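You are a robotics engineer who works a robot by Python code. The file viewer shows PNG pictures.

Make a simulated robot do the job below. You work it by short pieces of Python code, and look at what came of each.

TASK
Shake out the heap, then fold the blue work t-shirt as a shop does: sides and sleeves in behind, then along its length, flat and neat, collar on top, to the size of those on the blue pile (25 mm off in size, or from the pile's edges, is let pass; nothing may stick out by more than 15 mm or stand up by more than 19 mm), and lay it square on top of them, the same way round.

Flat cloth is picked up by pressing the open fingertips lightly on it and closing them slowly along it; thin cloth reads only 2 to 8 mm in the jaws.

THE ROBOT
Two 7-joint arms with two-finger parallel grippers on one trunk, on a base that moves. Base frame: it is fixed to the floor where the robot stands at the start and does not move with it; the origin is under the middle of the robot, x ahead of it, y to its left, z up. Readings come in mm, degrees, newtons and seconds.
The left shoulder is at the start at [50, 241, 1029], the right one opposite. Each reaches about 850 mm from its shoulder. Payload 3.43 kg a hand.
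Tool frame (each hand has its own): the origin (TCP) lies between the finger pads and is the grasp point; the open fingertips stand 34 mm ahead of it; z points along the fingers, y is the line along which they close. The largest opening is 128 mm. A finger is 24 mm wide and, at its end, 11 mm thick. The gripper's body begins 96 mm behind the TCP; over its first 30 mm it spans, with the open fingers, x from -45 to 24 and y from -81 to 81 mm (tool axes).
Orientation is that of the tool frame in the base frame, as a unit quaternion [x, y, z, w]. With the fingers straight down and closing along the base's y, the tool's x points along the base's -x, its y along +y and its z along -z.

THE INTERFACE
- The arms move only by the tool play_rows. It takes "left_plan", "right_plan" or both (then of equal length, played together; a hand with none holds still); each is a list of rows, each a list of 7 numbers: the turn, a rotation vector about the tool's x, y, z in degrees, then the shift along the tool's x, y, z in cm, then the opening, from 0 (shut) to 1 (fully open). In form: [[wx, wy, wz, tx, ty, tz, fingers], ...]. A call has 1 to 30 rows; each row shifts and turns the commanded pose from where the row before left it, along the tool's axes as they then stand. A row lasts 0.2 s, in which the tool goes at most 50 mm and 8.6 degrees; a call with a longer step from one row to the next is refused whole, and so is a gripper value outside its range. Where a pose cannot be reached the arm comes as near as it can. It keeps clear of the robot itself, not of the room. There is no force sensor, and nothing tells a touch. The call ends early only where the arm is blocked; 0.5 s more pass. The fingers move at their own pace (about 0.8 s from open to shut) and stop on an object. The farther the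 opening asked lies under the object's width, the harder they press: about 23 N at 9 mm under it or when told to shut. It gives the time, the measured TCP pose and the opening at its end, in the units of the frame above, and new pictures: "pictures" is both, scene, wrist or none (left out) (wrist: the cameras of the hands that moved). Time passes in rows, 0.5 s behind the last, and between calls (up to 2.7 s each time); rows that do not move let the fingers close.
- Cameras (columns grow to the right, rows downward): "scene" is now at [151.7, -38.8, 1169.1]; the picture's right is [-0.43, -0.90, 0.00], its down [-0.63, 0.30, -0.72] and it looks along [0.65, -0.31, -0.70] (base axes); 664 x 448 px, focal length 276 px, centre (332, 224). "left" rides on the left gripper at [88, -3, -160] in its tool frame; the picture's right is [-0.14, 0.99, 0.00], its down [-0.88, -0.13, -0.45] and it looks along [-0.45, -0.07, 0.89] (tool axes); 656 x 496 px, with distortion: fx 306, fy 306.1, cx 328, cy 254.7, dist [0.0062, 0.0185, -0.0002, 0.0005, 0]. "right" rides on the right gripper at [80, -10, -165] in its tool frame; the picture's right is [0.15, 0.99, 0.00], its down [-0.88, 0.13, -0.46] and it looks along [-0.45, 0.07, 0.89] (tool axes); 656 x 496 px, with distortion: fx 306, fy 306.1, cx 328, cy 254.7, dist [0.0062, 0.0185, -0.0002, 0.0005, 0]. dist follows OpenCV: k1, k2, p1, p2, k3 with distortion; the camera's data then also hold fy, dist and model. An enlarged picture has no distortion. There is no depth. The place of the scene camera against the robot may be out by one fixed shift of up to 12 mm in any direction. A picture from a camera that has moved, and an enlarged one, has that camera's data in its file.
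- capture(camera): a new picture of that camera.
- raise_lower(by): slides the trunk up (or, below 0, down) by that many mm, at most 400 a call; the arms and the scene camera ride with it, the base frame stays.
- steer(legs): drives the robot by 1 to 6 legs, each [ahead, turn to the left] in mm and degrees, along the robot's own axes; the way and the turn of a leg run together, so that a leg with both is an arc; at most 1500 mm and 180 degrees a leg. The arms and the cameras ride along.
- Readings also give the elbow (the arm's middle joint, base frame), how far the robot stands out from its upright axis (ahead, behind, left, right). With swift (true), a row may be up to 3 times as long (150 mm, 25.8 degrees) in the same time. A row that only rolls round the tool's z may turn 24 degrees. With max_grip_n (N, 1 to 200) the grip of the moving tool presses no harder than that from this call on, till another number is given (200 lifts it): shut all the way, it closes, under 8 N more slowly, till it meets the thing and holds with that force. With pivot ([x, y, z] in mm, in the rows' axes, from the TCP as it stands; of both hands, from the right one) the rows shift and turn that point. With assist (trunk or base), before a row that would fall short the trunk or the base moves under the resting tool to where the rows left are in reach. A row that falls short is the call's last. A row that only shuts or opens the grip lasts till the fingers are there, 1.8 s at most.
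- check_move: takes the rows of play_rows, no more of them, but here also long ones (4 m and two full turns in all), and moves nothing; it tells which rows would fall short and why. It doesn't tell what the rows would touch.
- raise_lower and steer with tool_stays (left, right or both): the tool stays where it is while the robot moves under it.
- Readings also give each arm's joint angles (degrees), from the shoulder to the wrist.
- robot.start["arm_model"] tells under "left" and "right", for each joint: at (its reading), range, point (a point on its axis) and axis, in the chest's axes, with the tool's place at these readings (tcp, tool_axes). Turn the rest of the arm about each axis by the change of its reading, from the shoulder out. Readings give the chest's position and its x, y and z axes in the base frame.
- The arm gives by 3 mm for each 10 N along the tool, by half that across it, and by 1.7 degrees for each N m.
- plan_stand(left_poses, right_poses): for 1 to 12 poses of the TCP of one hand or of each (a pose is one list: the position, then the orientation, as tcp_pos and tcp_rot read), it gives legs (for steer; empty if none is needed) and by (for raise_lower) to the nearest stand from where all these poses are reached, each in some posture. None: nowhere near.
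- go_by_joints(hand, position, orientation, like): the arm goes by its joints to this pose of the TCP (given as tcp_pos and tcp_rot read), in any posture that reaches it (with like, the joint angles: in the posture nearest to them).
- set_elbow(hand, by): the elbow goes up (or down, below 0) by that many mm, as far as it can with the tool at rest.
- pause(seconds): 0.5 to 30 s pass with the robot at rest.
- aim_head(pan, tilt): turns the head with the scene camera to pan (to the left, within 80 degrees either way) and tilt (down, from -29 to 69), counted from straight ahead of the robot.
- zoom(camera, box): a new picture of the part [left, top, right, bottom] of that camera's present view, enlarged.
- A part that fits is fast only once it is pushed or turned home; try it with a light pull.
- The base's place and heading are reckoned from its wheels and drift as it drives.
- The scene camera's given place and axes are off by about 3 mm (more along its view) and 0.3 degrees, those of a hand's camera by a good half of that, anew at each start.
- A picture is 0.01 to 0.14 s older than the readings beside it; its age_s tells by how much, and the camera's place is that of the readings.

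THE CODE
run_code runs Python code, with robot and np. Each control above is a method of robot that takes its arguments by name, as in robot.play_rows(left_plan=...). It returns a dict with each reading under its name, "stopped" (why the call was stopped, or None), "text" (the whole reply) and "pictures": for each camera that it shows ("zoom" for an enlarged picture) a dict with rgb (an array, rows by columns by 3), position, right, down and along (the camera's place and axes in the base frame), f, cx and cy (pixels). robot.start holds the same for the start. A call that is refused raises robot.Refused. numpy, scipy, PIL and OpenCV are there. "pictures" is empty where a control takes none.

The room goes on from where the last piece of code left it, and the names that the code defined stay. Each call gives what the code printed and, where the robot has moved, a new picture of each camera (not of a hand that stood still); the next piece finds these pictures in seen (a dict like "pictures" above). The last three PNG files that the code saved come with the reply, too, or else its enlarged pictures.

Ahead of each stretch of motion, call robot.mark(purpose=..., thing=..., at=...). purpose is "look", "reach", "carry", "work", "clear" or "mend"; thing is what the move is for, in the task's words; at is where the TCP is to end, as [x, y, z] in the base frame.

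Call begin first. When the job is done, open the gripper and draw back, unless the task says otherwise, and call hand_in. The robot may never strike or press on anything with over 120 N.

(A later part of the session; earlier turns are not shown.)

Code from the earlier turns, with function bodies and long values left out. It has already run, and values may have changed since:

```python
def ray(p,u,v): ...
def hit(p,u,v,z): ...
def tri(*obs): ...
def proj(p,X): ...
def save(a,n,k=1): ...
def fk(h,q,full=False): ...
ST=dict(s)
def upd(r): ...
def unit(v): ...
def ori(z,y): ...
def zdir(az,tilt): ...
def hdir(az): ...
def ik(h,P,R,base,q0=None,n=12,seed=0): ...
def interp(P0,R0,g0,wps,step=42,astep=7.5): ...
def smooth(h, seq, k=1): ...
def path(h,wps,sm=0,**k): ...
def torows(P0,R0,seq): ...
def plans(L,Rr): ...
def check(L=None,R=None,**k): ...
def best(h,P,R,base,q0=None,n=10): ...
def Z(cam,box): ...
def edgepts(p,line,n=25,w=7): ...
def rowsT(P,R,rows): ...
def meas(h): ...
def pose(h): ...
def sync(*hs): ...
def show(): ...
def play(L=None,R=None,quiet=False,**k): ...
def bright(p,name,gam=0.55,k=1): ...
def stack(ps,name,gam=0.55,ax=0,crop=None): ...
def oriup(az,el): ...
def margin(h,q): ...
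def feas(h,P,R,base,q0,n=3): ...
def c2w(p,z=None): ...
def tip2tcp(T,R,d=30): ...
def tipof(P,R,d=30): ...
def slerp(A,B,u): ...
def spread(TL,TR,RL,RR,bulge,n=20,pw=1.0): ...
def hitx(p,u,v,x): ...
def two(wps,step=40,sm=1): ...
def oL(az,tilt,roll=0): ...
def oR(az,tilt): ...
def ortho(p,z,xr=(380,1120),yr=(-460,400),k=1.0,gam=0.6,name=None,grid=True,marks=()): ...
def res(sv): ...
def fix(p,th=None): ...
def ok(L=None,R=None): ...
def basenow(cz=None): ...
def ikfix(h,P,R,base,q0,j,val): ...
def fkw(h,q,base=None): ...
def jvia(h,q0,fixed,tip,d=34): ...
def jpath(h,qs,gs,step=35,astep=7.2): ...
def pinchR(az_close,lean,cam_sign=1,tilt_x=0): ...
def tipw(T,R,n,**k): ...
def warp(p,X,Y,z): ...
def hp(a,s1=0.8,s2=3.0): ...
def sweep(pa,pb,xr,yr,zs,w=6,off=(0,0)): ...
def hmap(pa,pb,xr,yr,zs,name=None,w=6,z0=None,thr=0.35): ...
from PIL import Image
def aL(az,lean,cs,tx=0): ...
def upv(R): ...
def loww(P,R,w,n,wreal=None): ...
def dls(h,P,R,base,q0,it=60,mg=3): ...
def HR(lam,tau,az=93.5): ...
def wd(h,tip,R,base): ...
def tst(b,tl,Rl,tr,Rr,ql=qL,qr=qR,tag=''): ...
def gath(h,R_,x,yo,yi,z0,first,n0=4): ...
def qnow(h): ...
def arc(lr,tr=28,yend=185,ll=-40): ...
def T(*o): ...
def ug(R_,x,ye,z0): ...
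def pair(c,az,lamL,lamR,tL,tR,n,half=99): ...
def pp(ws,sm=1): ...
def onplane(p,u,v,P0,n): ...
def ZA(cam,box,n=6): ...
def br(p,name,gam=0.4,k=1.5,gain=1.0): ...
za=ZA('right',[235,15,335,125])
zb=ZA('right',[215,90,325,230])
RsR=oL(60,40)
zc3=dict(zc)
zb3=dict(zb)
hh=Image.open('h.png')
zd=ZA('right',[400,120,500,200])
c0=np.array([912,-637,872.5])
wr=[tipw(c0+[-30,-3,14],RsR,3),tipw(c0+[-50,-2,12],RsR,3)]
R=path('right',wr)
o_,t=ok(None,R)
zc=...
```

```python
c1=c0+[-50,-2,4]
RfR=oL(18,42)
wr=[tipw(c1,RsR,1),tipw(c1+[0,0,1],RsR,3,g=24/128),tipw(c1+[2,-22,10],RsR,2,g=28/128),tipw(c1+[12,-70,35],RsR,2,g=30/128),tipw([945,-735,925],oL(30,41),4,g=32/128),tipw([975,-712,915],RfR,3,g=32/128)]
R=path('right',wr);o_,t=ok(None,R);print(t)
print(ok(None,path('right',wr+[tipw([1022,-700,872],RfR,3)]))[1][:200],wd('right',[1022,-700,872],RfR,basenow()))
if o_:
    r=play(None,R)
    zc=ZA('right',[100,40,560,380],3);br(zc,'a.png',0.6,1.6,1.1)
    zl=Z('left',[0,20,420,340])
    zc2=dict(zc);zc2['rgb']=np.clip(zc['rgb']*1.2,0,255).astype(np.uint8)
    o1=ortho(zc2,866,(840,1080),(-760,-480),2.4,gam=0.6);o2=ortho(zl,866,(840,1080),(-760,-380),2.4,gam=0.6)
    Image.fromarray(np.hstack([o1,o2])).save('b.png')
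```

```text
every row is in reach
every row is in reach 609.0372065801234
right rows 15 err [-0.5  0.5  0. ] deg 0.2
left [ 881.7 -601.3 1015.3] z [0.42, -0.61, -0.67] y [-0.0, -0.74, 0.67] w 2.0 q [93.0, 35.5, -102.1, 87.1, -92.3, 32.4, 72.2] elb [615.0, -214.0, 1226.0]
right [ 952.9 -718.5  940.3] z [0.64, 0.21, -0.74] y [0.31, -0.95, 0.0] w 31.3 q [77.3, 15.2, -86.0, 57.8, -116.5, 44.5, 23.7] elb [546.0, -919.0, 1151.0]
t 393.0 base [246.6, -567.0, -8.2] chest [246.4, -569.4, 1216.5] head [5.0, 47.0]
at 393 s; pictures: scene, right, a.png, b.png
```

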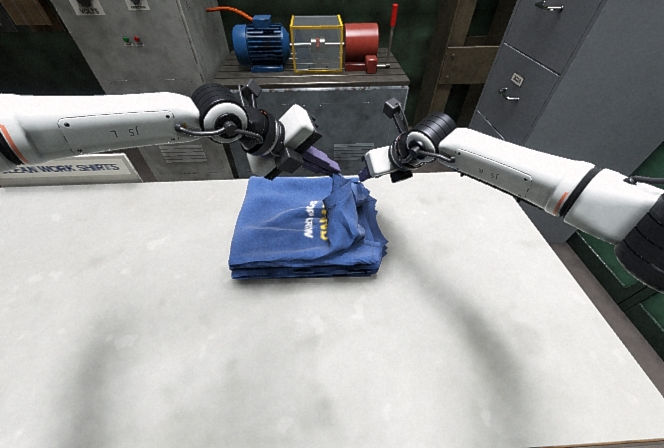

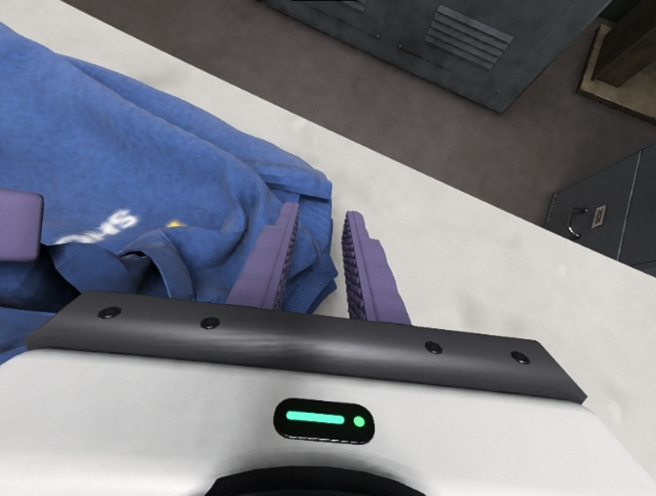

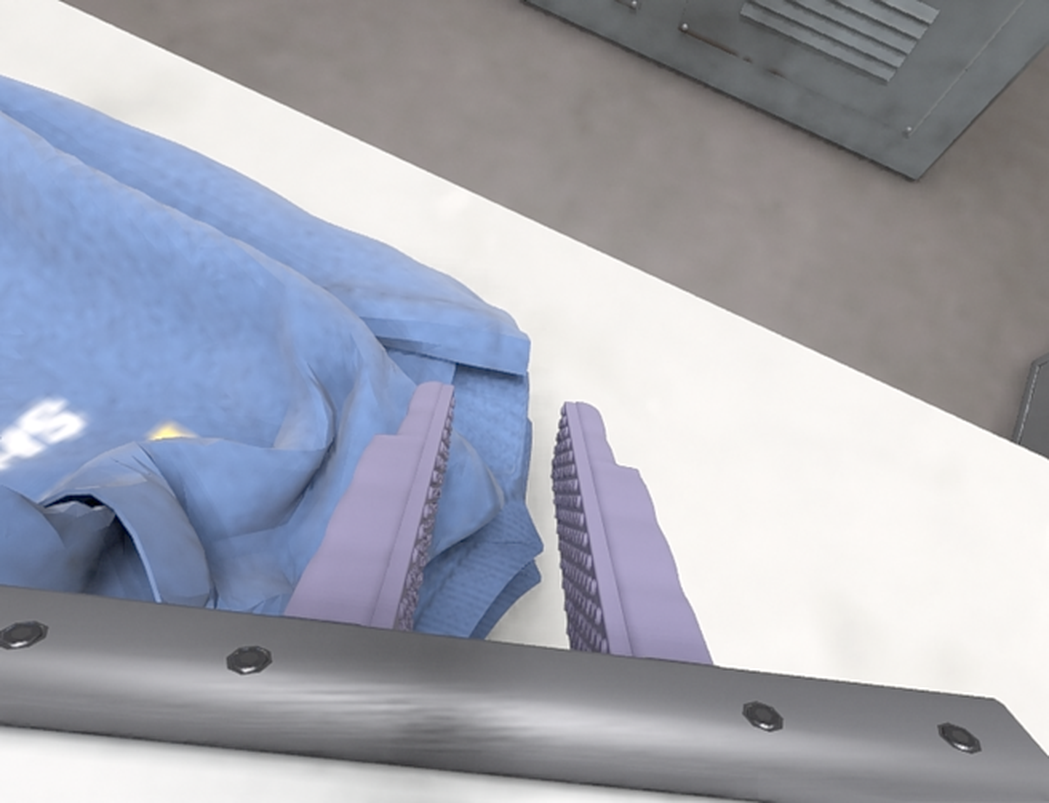

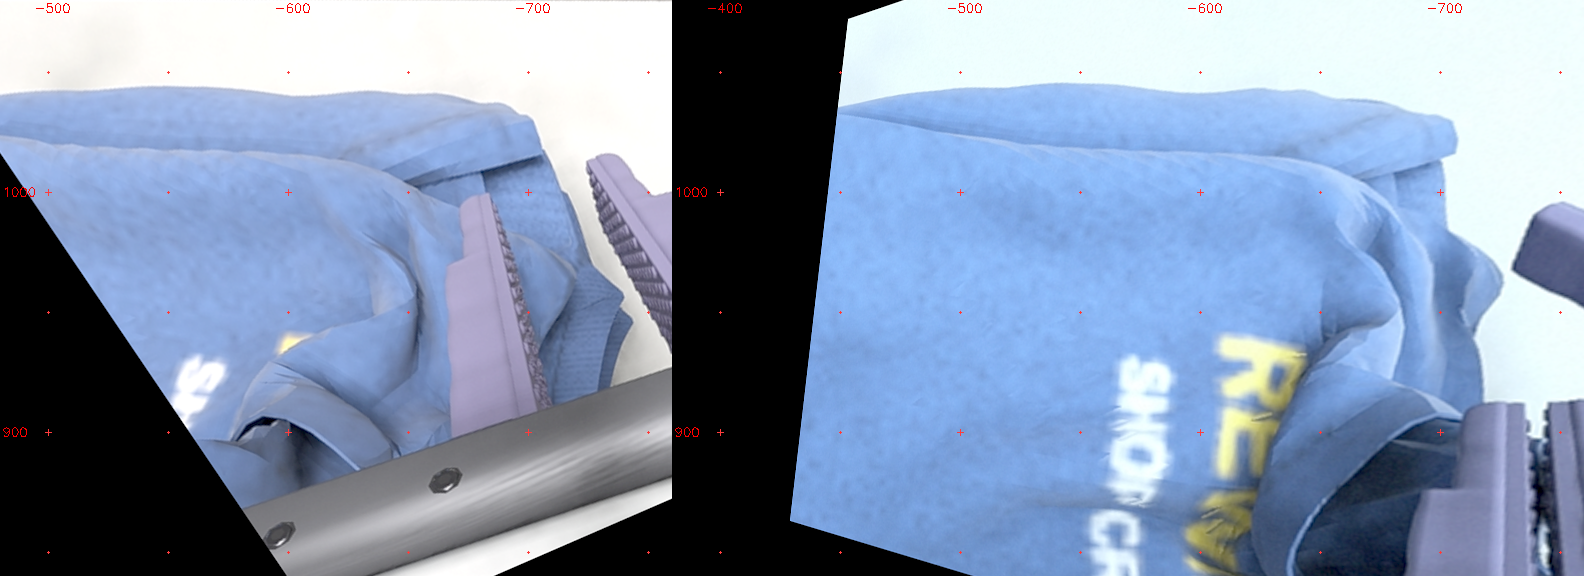

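```python
L=path('left',[tipw([888,-606,1036],HR(-42,25,90),4)]);R=path('right',[tipw([972,-738,915],oL(32,43),4)])
o_,t=ok(L,R);print(t)
if o_:
    r=play(L,R,quiet=True)
    r=upd(robot.steer(legs=[[0,10]],tool_stays='both'));print(r['stopped']);print(meas('left')[0]-pose('left')[0],meas('right')[0]-pose('right')[0]);sync();show()
    zd=ZA('right',[100,60,500,380],3);br(zd,'a.png',0.6,1.6,1.1)
    zl=Z('left',[0,20,420,340])
    zc2=dict(zd);zc2['rgb']=np.clip(zd['rgb']*1.2,0,255).astype(np.uint8)
    o1=ortho(zc2,866,(840,1080),(-760,-480),2.4,gam=0.6);o2=ortho(zl,866,(840,1080),(-760,-380),2.4,gam=0.6)
    Image.fromarray(np.hstack([o1,o2])).save('b.png')
```

```text
every row is in reach
None
[-0.3  1.3  0.2] [0.3 1.7 0.2]
left [ 873.3 -584.1 1059.1] z [0.42, -0.6, -0.68] y [0.0, -0.74, 0.67] w 2.0 q [94.5, 23.0, -96.7, 78.4, -82.9, 38.6, 62.1] elb [577.0, -214.0, 1237.0]
right [ 952.6 -748.6  940.1] z [0.58, 0.36, -0.73] y [0.53, -0.85, -0.0] w 31.3 q [72.9, 38.5, -80.1, 69.8, -102.6, 41.6, 0.7] elb [554.0, -978.0, 1145.0]
t 396.7 base [246.5, -566.1, 1.7] chest [246.4, -569.3, 1216.8] head [5.0, 47.0]
at 397 s; pictures: scene, right, left, a.png, b.png
```

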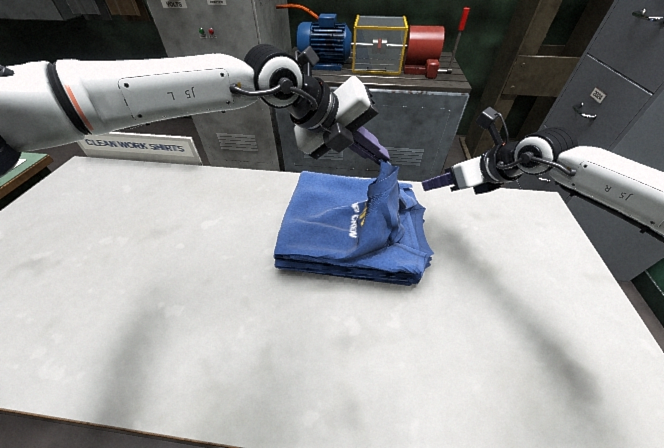

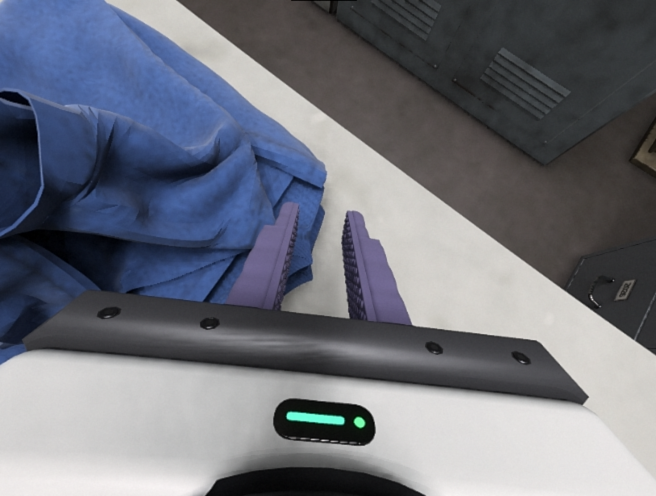

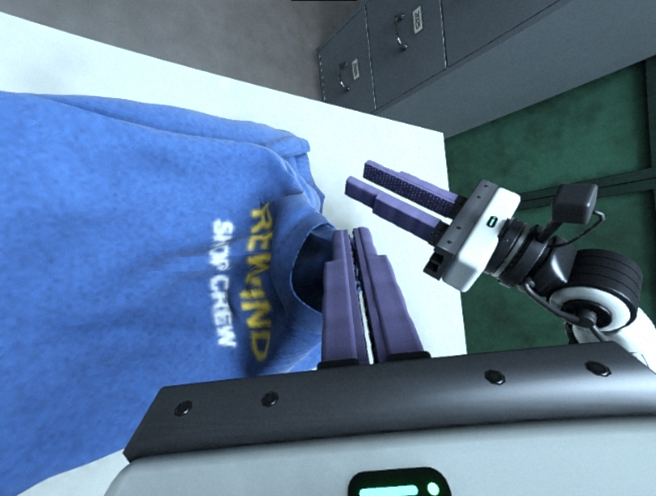

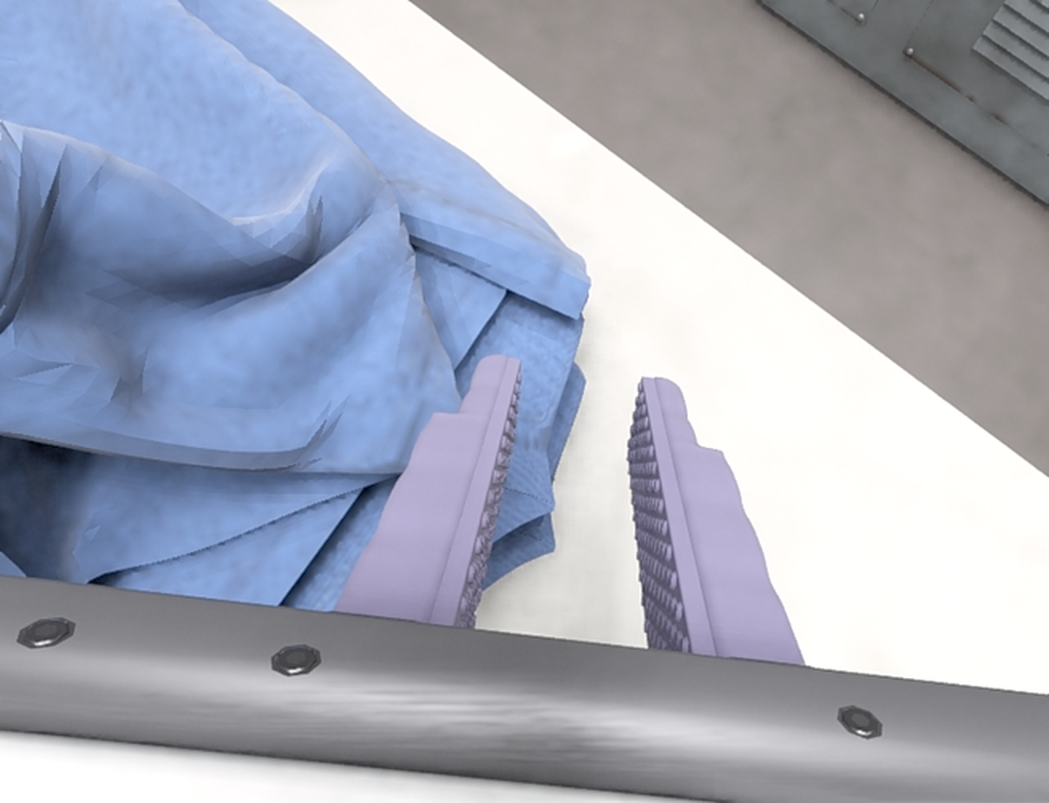

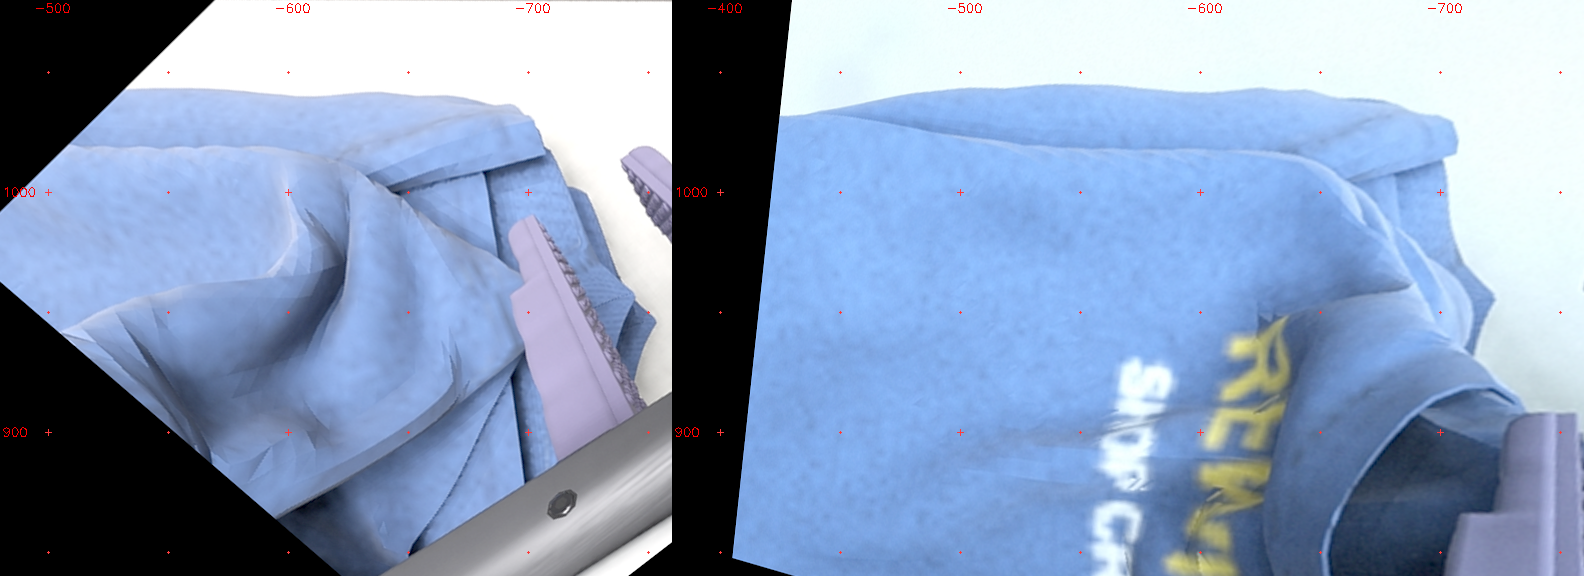

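```python
show()
ps=robot.capture(camera='scene')['pictures']['scene']
pl=robot.capture(camera='left')['pictures']['left']
pr=robot.capture(camera='right')['pictures']['right']
bright(ps,'s.png',0.7,2);bright(pl,'l.png',0.7,2);bright(pr,'r.png',0.7,2)
```

```text
left [ 873.3 -584.1 1059.1] z [0.42, -0.6, -0.68] y [0.0, -0.74, 0.67] w 2.0 q [94.5, 23.0, -96.7, 78.4, -82.9, 38.6, 62.1] elb [577.0, -214.0, 1237.0]
right [ 952.6 -748.6  940.1] z [0.58, 0.36, -0.73] y [0.53, -0.85, -0.0] w 31.3 q [72.9, 38.5, -80.1, 69.8, -102.6, 41.6, 0.7] elb [554.0, -978.0, 1145.0]
t 396.7 base [246.5, -566.1, 1.7] chest [246.4, -569.3, 1216.8] head [5.0, 47.0]
at 397 s; pictures: s.png, l.png, r.png
```

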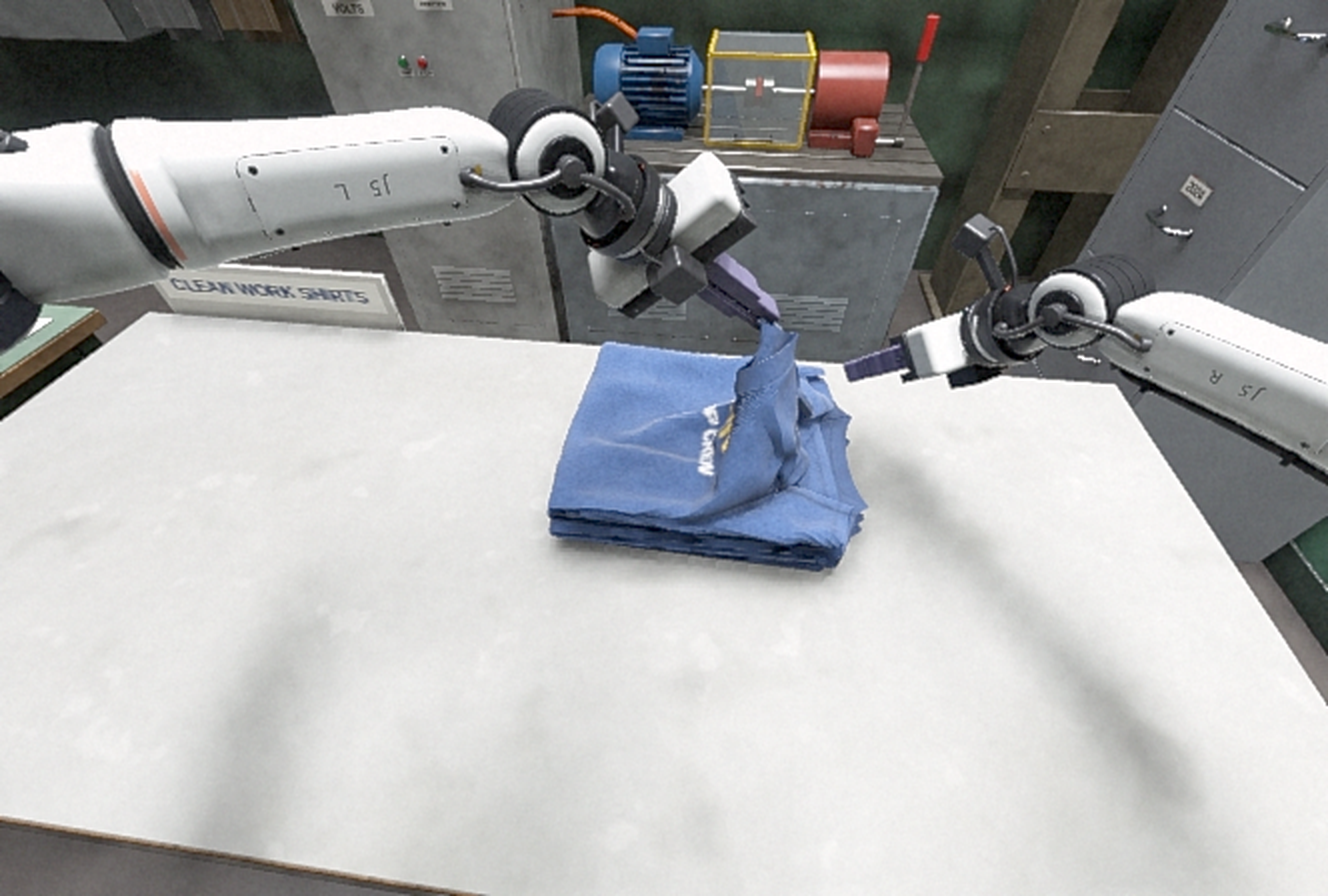

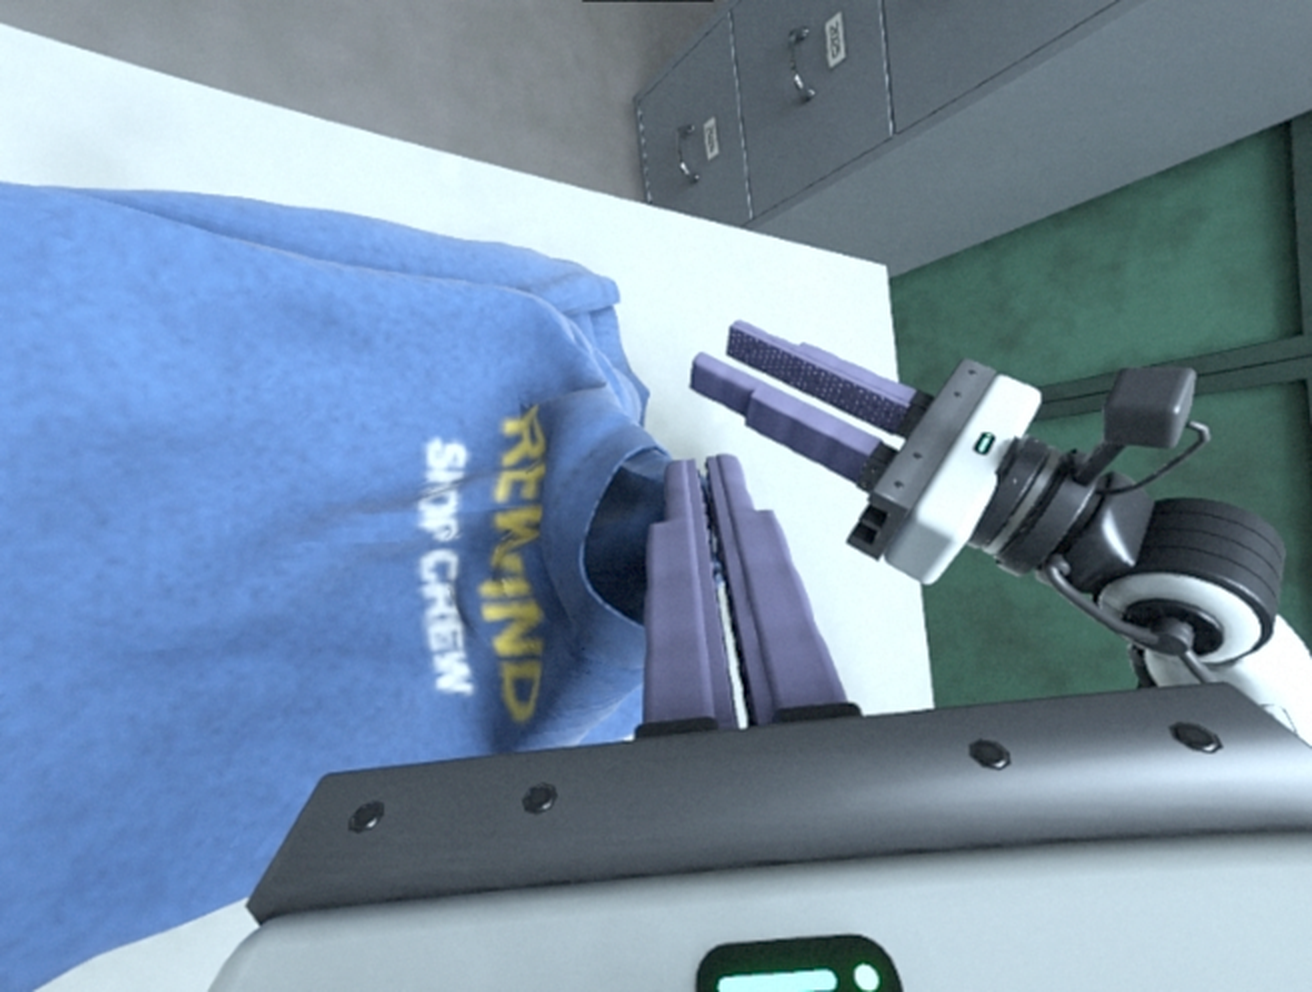

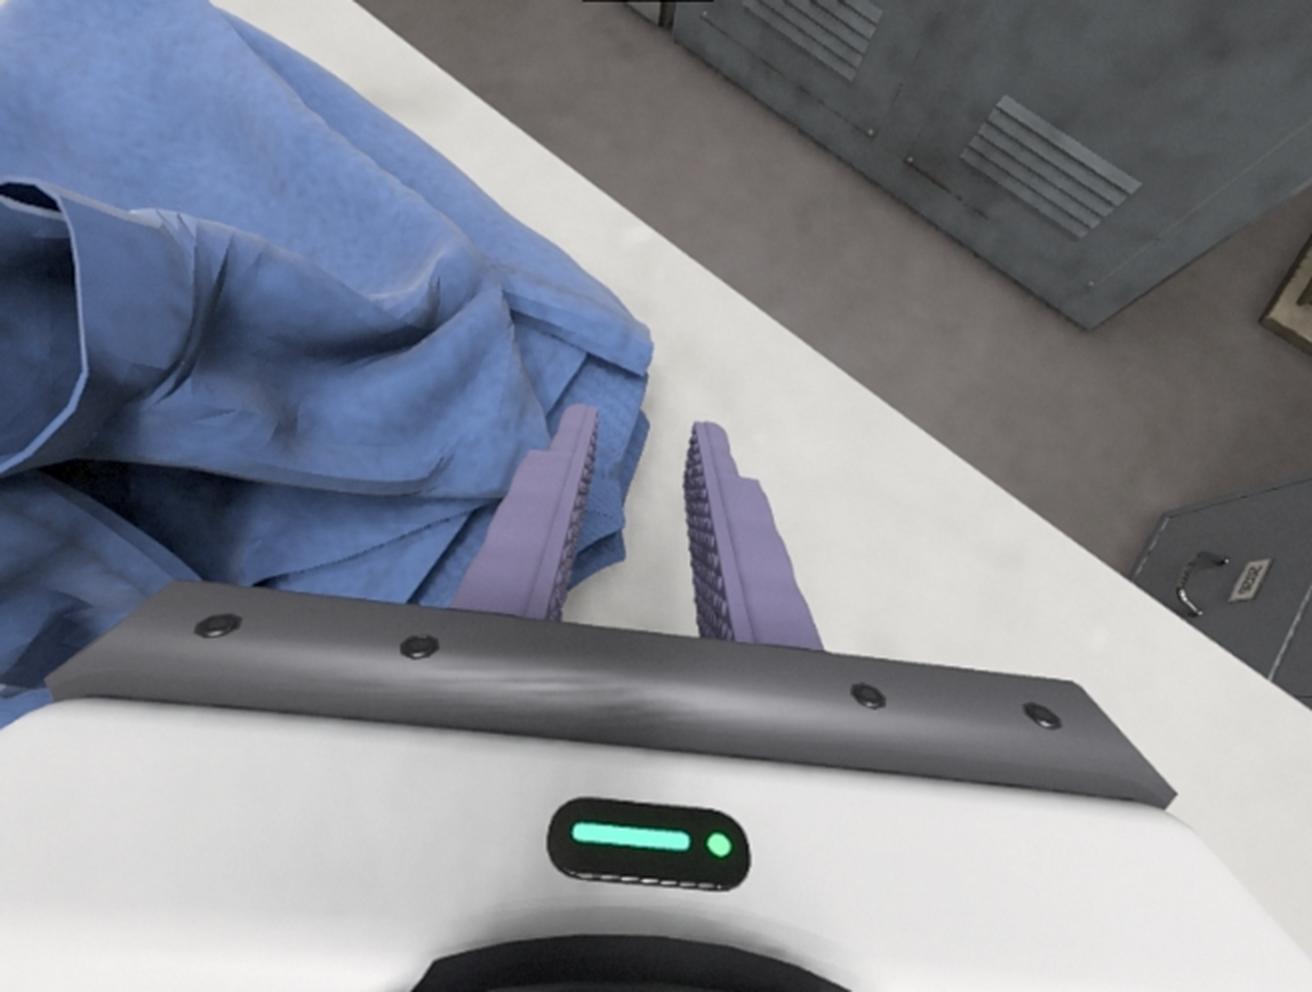

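```python
zr=ZA('right',[200,90,360,250]);zl=ZA('left',[220,90,360,230]);zs=ZA('scene',[360,150,450,240])
br(zr,'r.png',0.7,1.5,1.2);br(zl,'l.png',0.8,1.5,1.0);br(zs,'s.png',0.7,1.5,1.2)
print(zr['rgb'].shape,zl['rgb'].shape,zs['rgb'].shape)
```

```text
(502, 656, 3) (502, 656, 3) (448, 664, 3)
at 397 s; pictures: r.png, l.png, s.png
```

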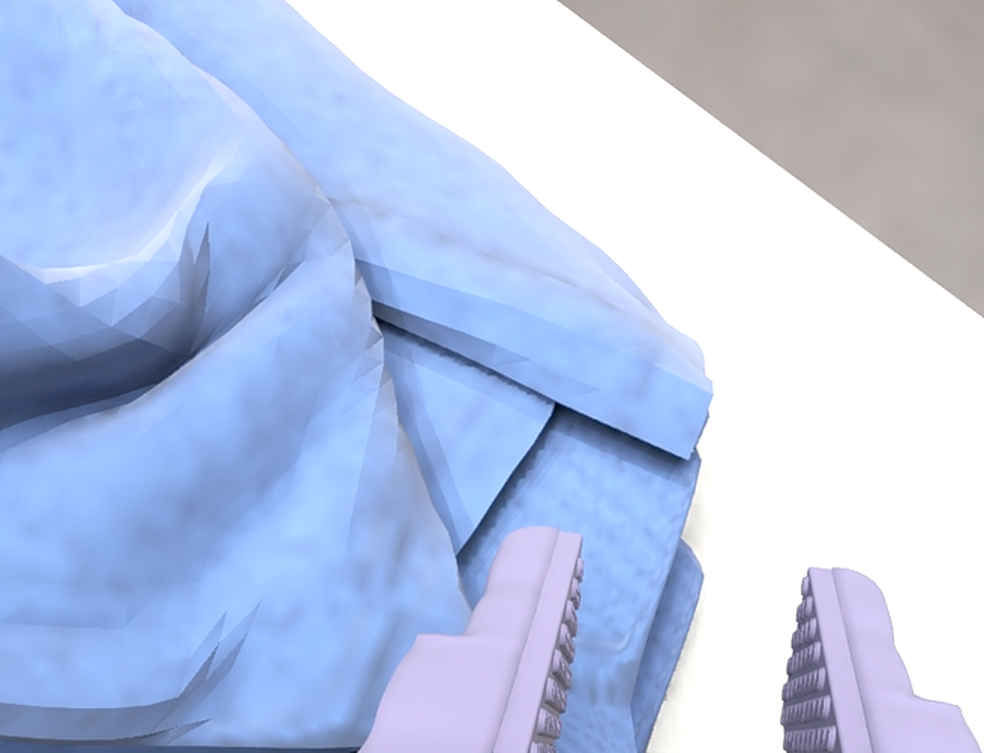

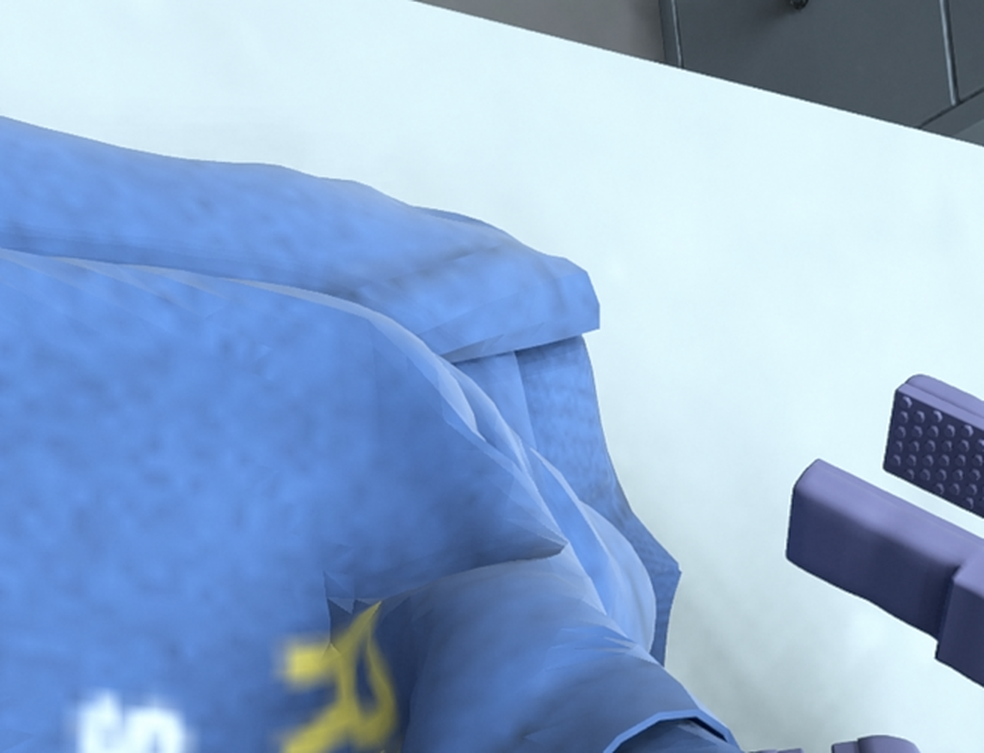

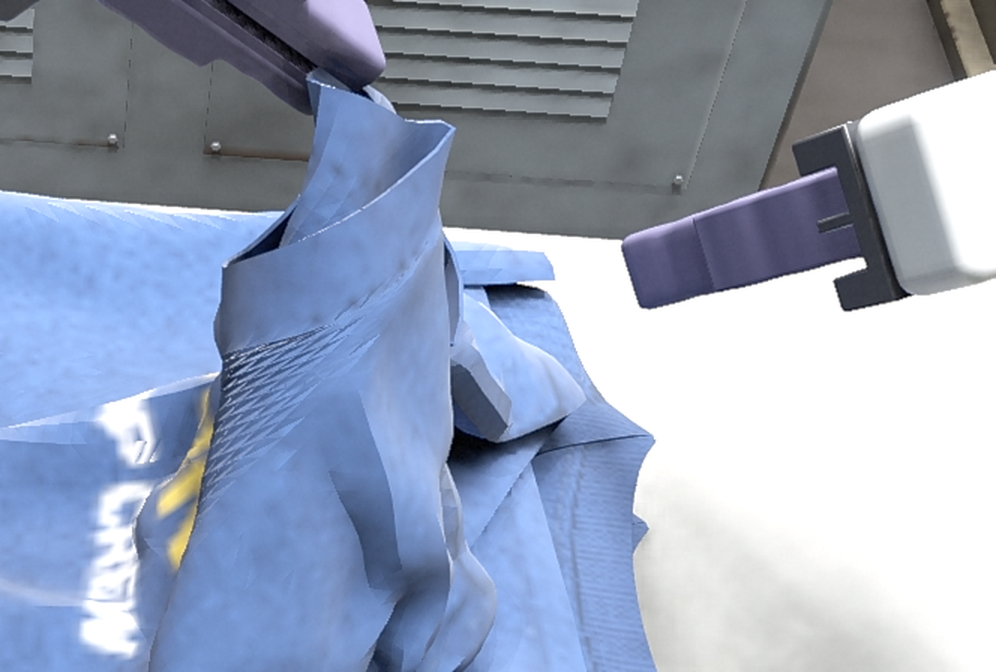

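```python
k=1.5
print('corner',T((zr,k,690,459),(zl,k,598,329),(fix(zs),k,554,279)))
print('corner lr',T((zr,k,690,459),(zl,k,598,329)))
print('top',T((zr,k,712,392),(zl,k,599,303)))
print('top2',T((zr,k,698,343),(zl,k,585,270)))
print('pile corner',T((zr,k,700,460),(zl,k,583,337)))
for u,v in [(553,404),(460,553),(375,315)]: print(u,v,hit(zr,u/k,v/k,863).round())
for u,v in [(515,352),(535,445),(440,362)]: print(u,v,hit(zl,u/k,v/k,863).round())
print('silh L',[hit(zl,u/k,v/k,858).round()[:2].tolist() for u,v in [(0,117),(150,158),(280,166),(360,183),(420,207),(490,224),(545,254),(585,270)]])
print('silh R',[hit(zr,u/k,v/k,858).round()[:2].tolist() for u,v in [(285,0),(400,95),(500,165),(600,250),(665,325),(698,343)]])
print(basenow())
for az,tl in[(35,45),(30,42),(25,42),(40,45),(20,40)]:
    R=oL(az,tl);print(az,tl,wd('right',[1022,-694,865],R,basenow()))
```

```text
corner (array([1017., -706.,  867.]), [1.4, 0.8, 1.8])
corner lr (array([1017., -707.,  865.]), [0.3, 0.3])
top (array([1023., -704.,  873.]), [3.3, 3.3])
top2 (array([1028., -697.,  878.]), [2.4, 2.4])
pile corner (array([1018., -707.,  859.]), [2.1, 2.1])
553 404 [1010. -679.  863.]
460 553 [ 975. -686.  863.]
375 315 [1002. -641.  863.]
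515 352 [1009. -683.  863.]
535 445 [ 987. -685.  863.]
440 362 [1005. -662.  863.]
silh L [[1048.0, -570.0], [1045.0, -600.0], [1048.0, -630.0], [1047.0, -649.0], [1043.0, -665.0], [1042.0, -684.0], [1036.0, -699.0], [1034.0, -710.0]]
silh R [[1047.0, -575.0], [1045.0, -608.0], [1047.0, -634.0], [1045.0, -662.0], [1040.0, -683.0], [1041.0, -690.0]]
(246.4, -569.3, 1.7, 1216.8)
35 45 584.6710291481988
30 42 582.4956539725717
25 42 576.2435824131499
40 45 594.4517074549146
20 40 576.6706968844353
at 397 s; pictures: none, as the robot has not moved
```

```python
Rp=oL(33,44)
q=path('right',[tipw([1010,-706,893],Rp,3,g=30/128),tipw([1023,-696,866],Rp,3,g=29/128)])
print(ok(None,q))
robot.mark(purpose='mend',thing='far side flap of the t-shirt (hem half)',at=[float(v) for v in q[-1][0]])
play(None,q)
print(tipof(*meas('right'),34))
zr=ZA('right',[230,130,410,290],3);zl=ZA('left',[220,90,360,230],3);zs=ZA('scene',[370,160,450,220],3)
br(zr,'r.png',0.7,1.5,1.0);br(zl,'l.png',0.8,1.5,1.0);br(zs,'s.png',0.7,1.5,1.0)
```

```text
(True, 'every row is in reach')
right rows 6 err [0.2 0.2 2.1] deg 0.3
left [ 872.9 -584.2 1059.2] z [0.43, -0.6, -0.68] y [0.0, -0.75, 0.67] w 2.0 q [94.5, 23.1, -96.7, 78.4, -82.9, 38.5, 62.1] elb [577.0, -214.0, 1237.0]
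right [1003.4 -708.7  892.6] z [0.58, 0.38, -0.72] y [0.55, -0.84, -0.0] w 29.2 q [69.9, 20.9, -76.5, 41.9, -94.1, 37.5, -18.3] elb [587.0, -892.0, 1120.0]
t 398.4 base [246.5, -566.1, 1.7] chest [245.9, -569.4, 1216.8] head [5.0, 47.0]
[1023.1 -695.7  868.1]
at 398 s; pictures: scene, right, r.png, l.png, s.png
```

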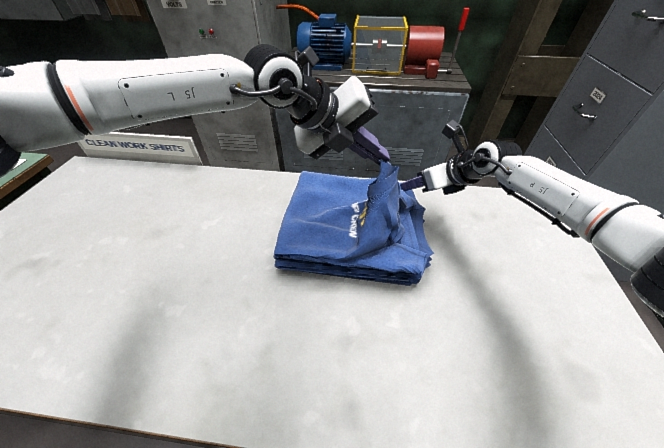

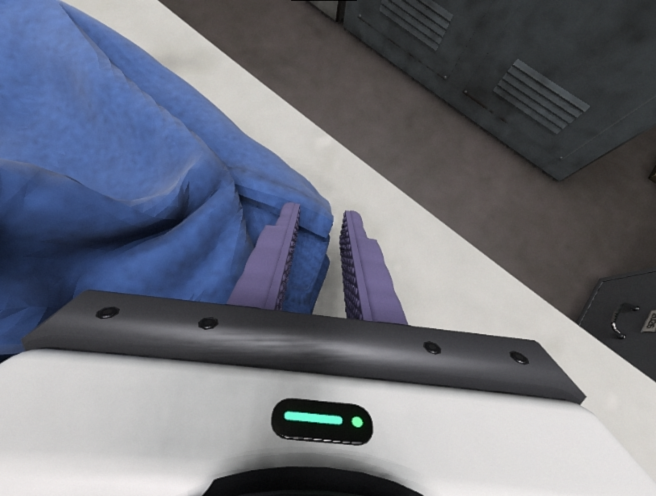

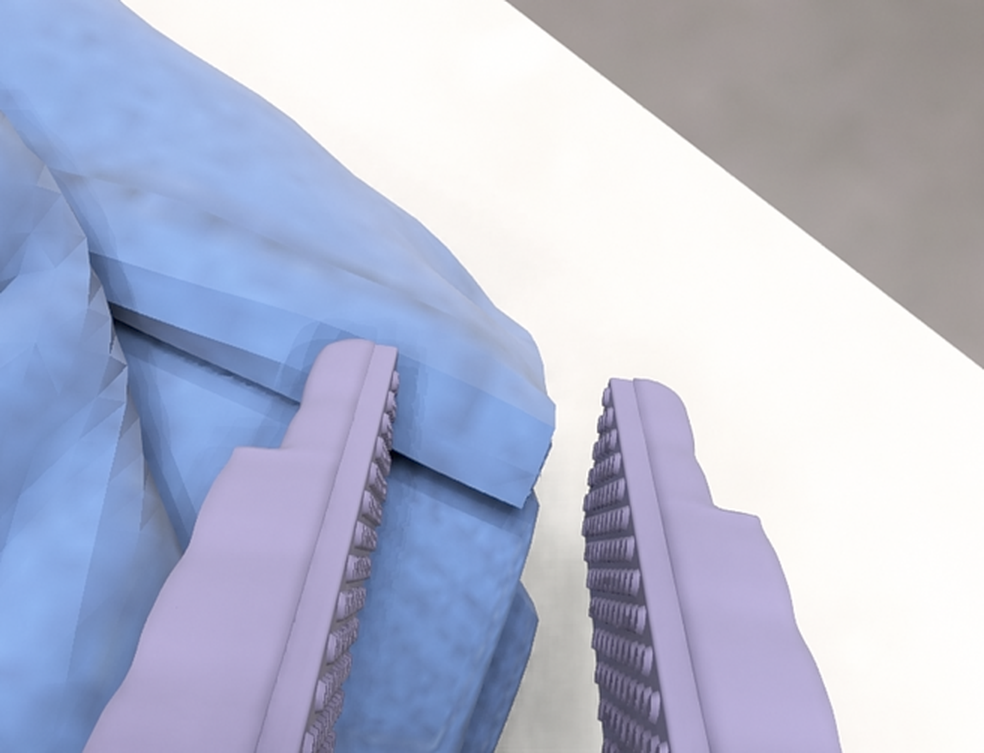

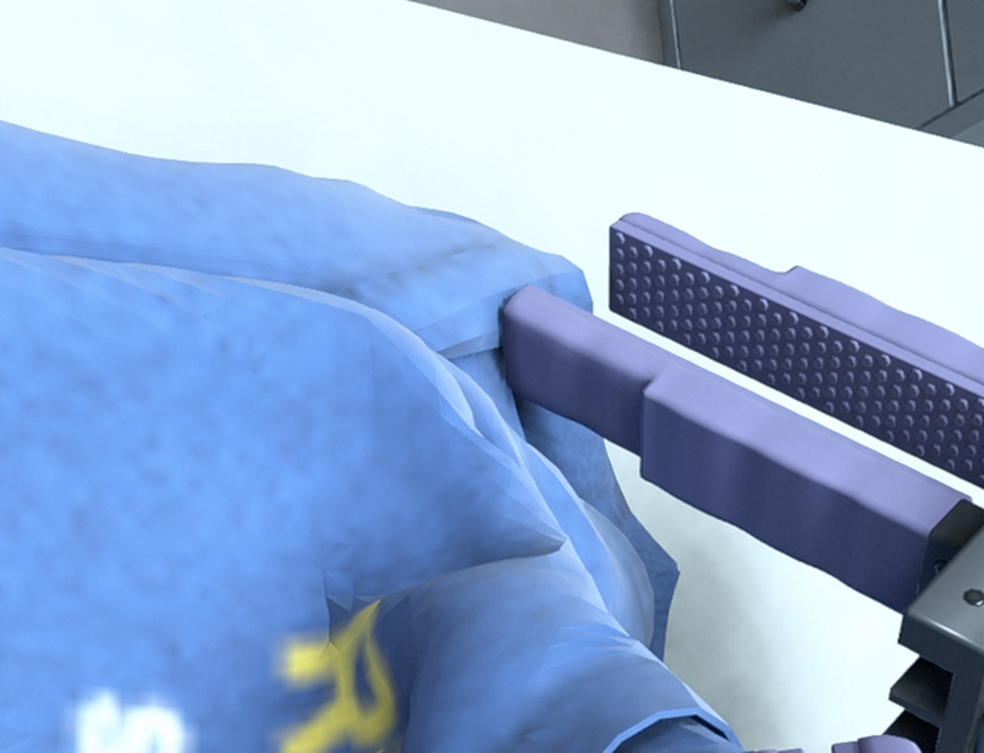

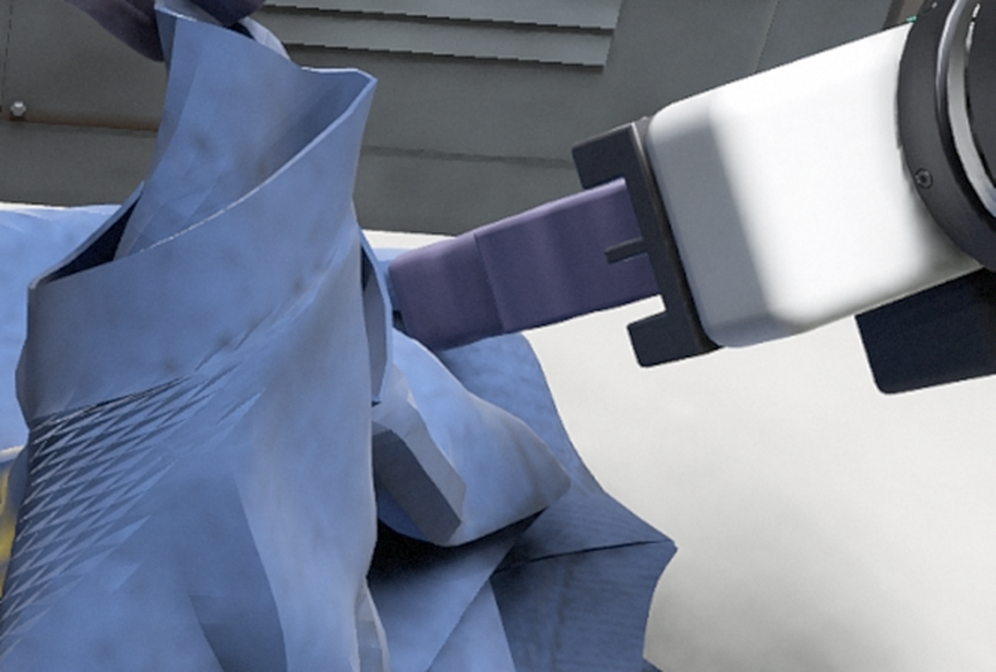

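```python
q=path('right',[tipw([1022.5,-696,865],Rp,3,g=0),tipw([1022.5,-696,865],Rp,2,g=0)])
play(None,q)
print(tipof(*meas('right'),34))
zr=ZA('right',[230,130,410,290],3);zl=ZA('left',[220,90,360,230],3)
br(zr,'r.png',0.7,1.5,1.0);br(zl,'l.png',0.8,1.5,1.0)
```

```text
right rows 5 err [0.1 1.8 2.8] deg 0.5
left [ 872.8 -583.9 1059.4] z [0.43, -0.6, -0.68] y [0.0, -0.75, 0.67] w 2.0 q [94.5, 23.1, -96.7, 78.4, -82.9, 38.5, 62.1] elb [577.0, -214.0, 1237.0]
right [1002.8 -707.1  892.3] z [0.58, 0.39, -0.71] y [0.55, -0.84, -0.0] w 0.0 q [69.6, 21.2, -76.6, 42.7, -94.4, 36.8, -17.5] elb [586.0, -894.0, 1118.0]
t 405.0 base [246.5, -566.1, 1.7] chest [245.8, -569.2, 1216.8] head [5.0, 47.0]
[1022.7 -694.   868. ]
at 405 s; pictures: scene, right, r.png, l.png
```

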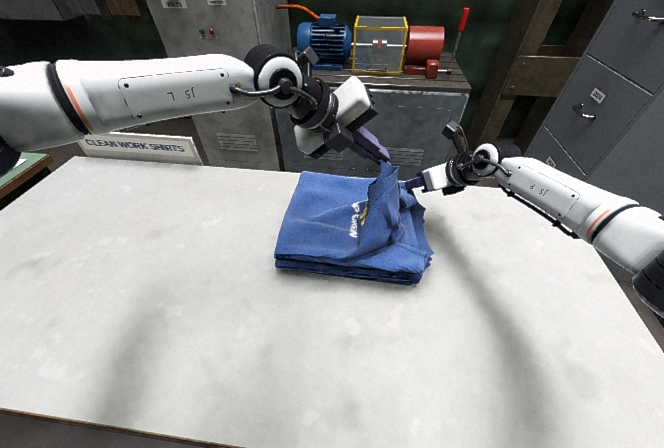

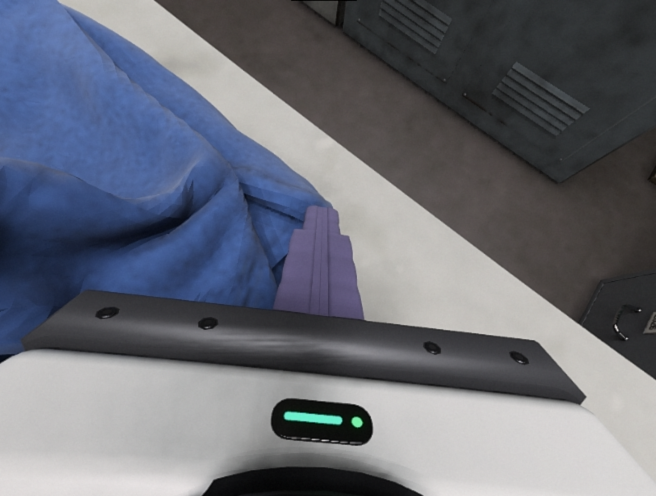

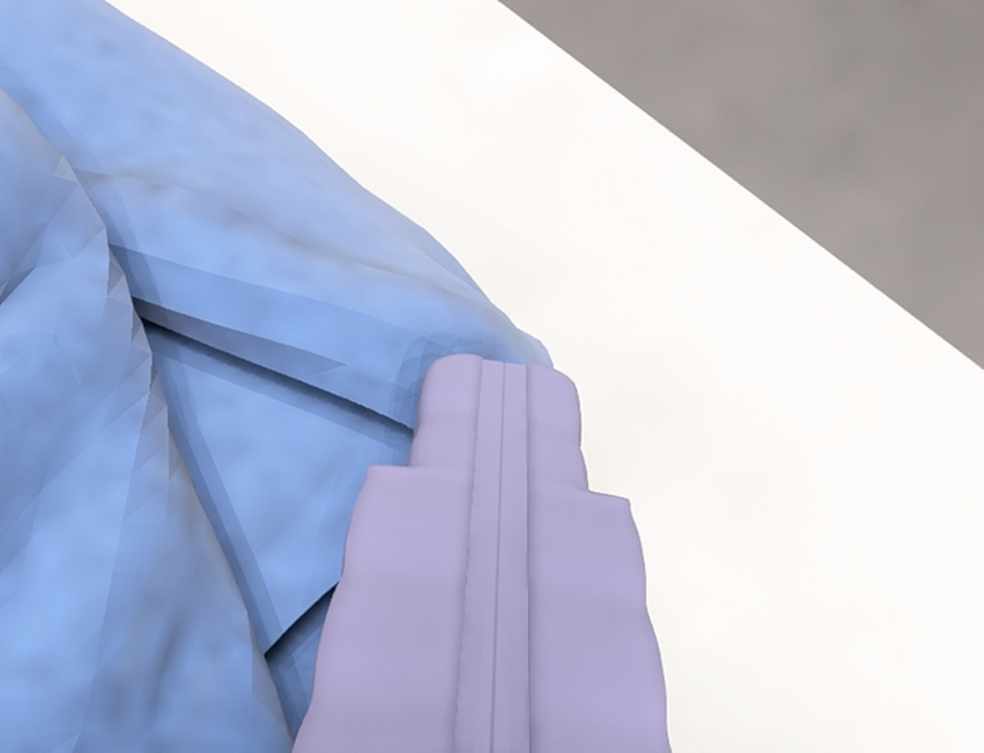

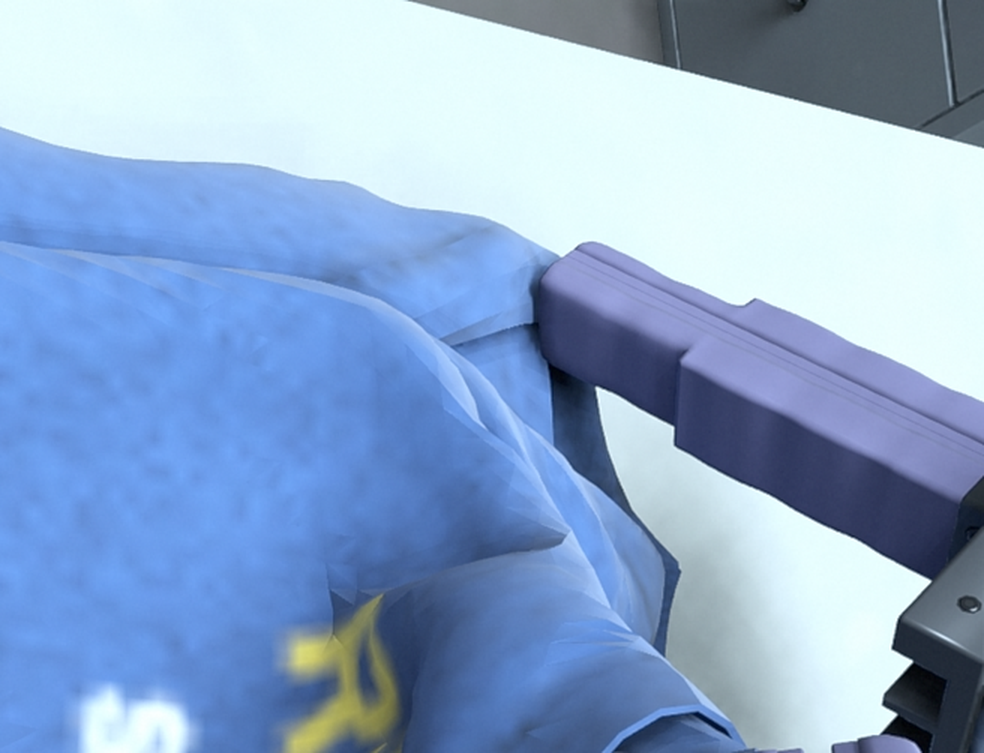

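```python
Rb=oL(35,46,-25);print(Rb.as_matrix().round(2).T)
q=path('right',[tipw([1019,-698,879],Rp,2,g=0),tipw([1016,-704,893],Rb,4,g=40/128)])
print(ok(None,q))
play(None,q)
print(tipof(*meas('right'),34))
zr=ZA('right',[230,130,410,290],4);zl=ZA('left',[240,110,340,190],4);zs=ZA('scene',[380,165,440,210],4)
br(zr,'r.png',0.7,1.5,1.0);br(zl,'l.png',0.8,1.5,1.0);br(zs,'s.png',0.7,1.5,1.0)
```

```text
[[ 0.3  0.7  0.7]
 [ 0.8 -0.6  0.3]
 [ 0.6  0.4 -0.7]]
(True, 'every row is in reach')
right rows 6 err [0.1 0.2 0.3] deg 0.2
left [ 873.3 -584.  1059. ] z [0.42, -0.6, -0.68] y [0.0, -0.74, 0.67] w 2.0 q [94.5, 23.1, -96.7, 78.4, -82.9, 38.5, 62.1] elb [577.0, -214.0, 1237.0]
right [ 996.1 -717.8  916.9] z [0.59, 0.41, -0.69] y [0.76, -0.57, 0.31] w 40.1 q [70.7, 26.6, -76.8, 50.4, -94.0, 37.3, -41.9] elb [579.0, -921.0, 1126.0]
t 406.7 base [246.5, -566.1, 1.7] chest [246.4, -569.4, 1216.8] head [5.0, 47.0]
[1016.2 -703.8  893.3]
at 407 s; pictures: scene, right, r.png, l.png, s.png
```

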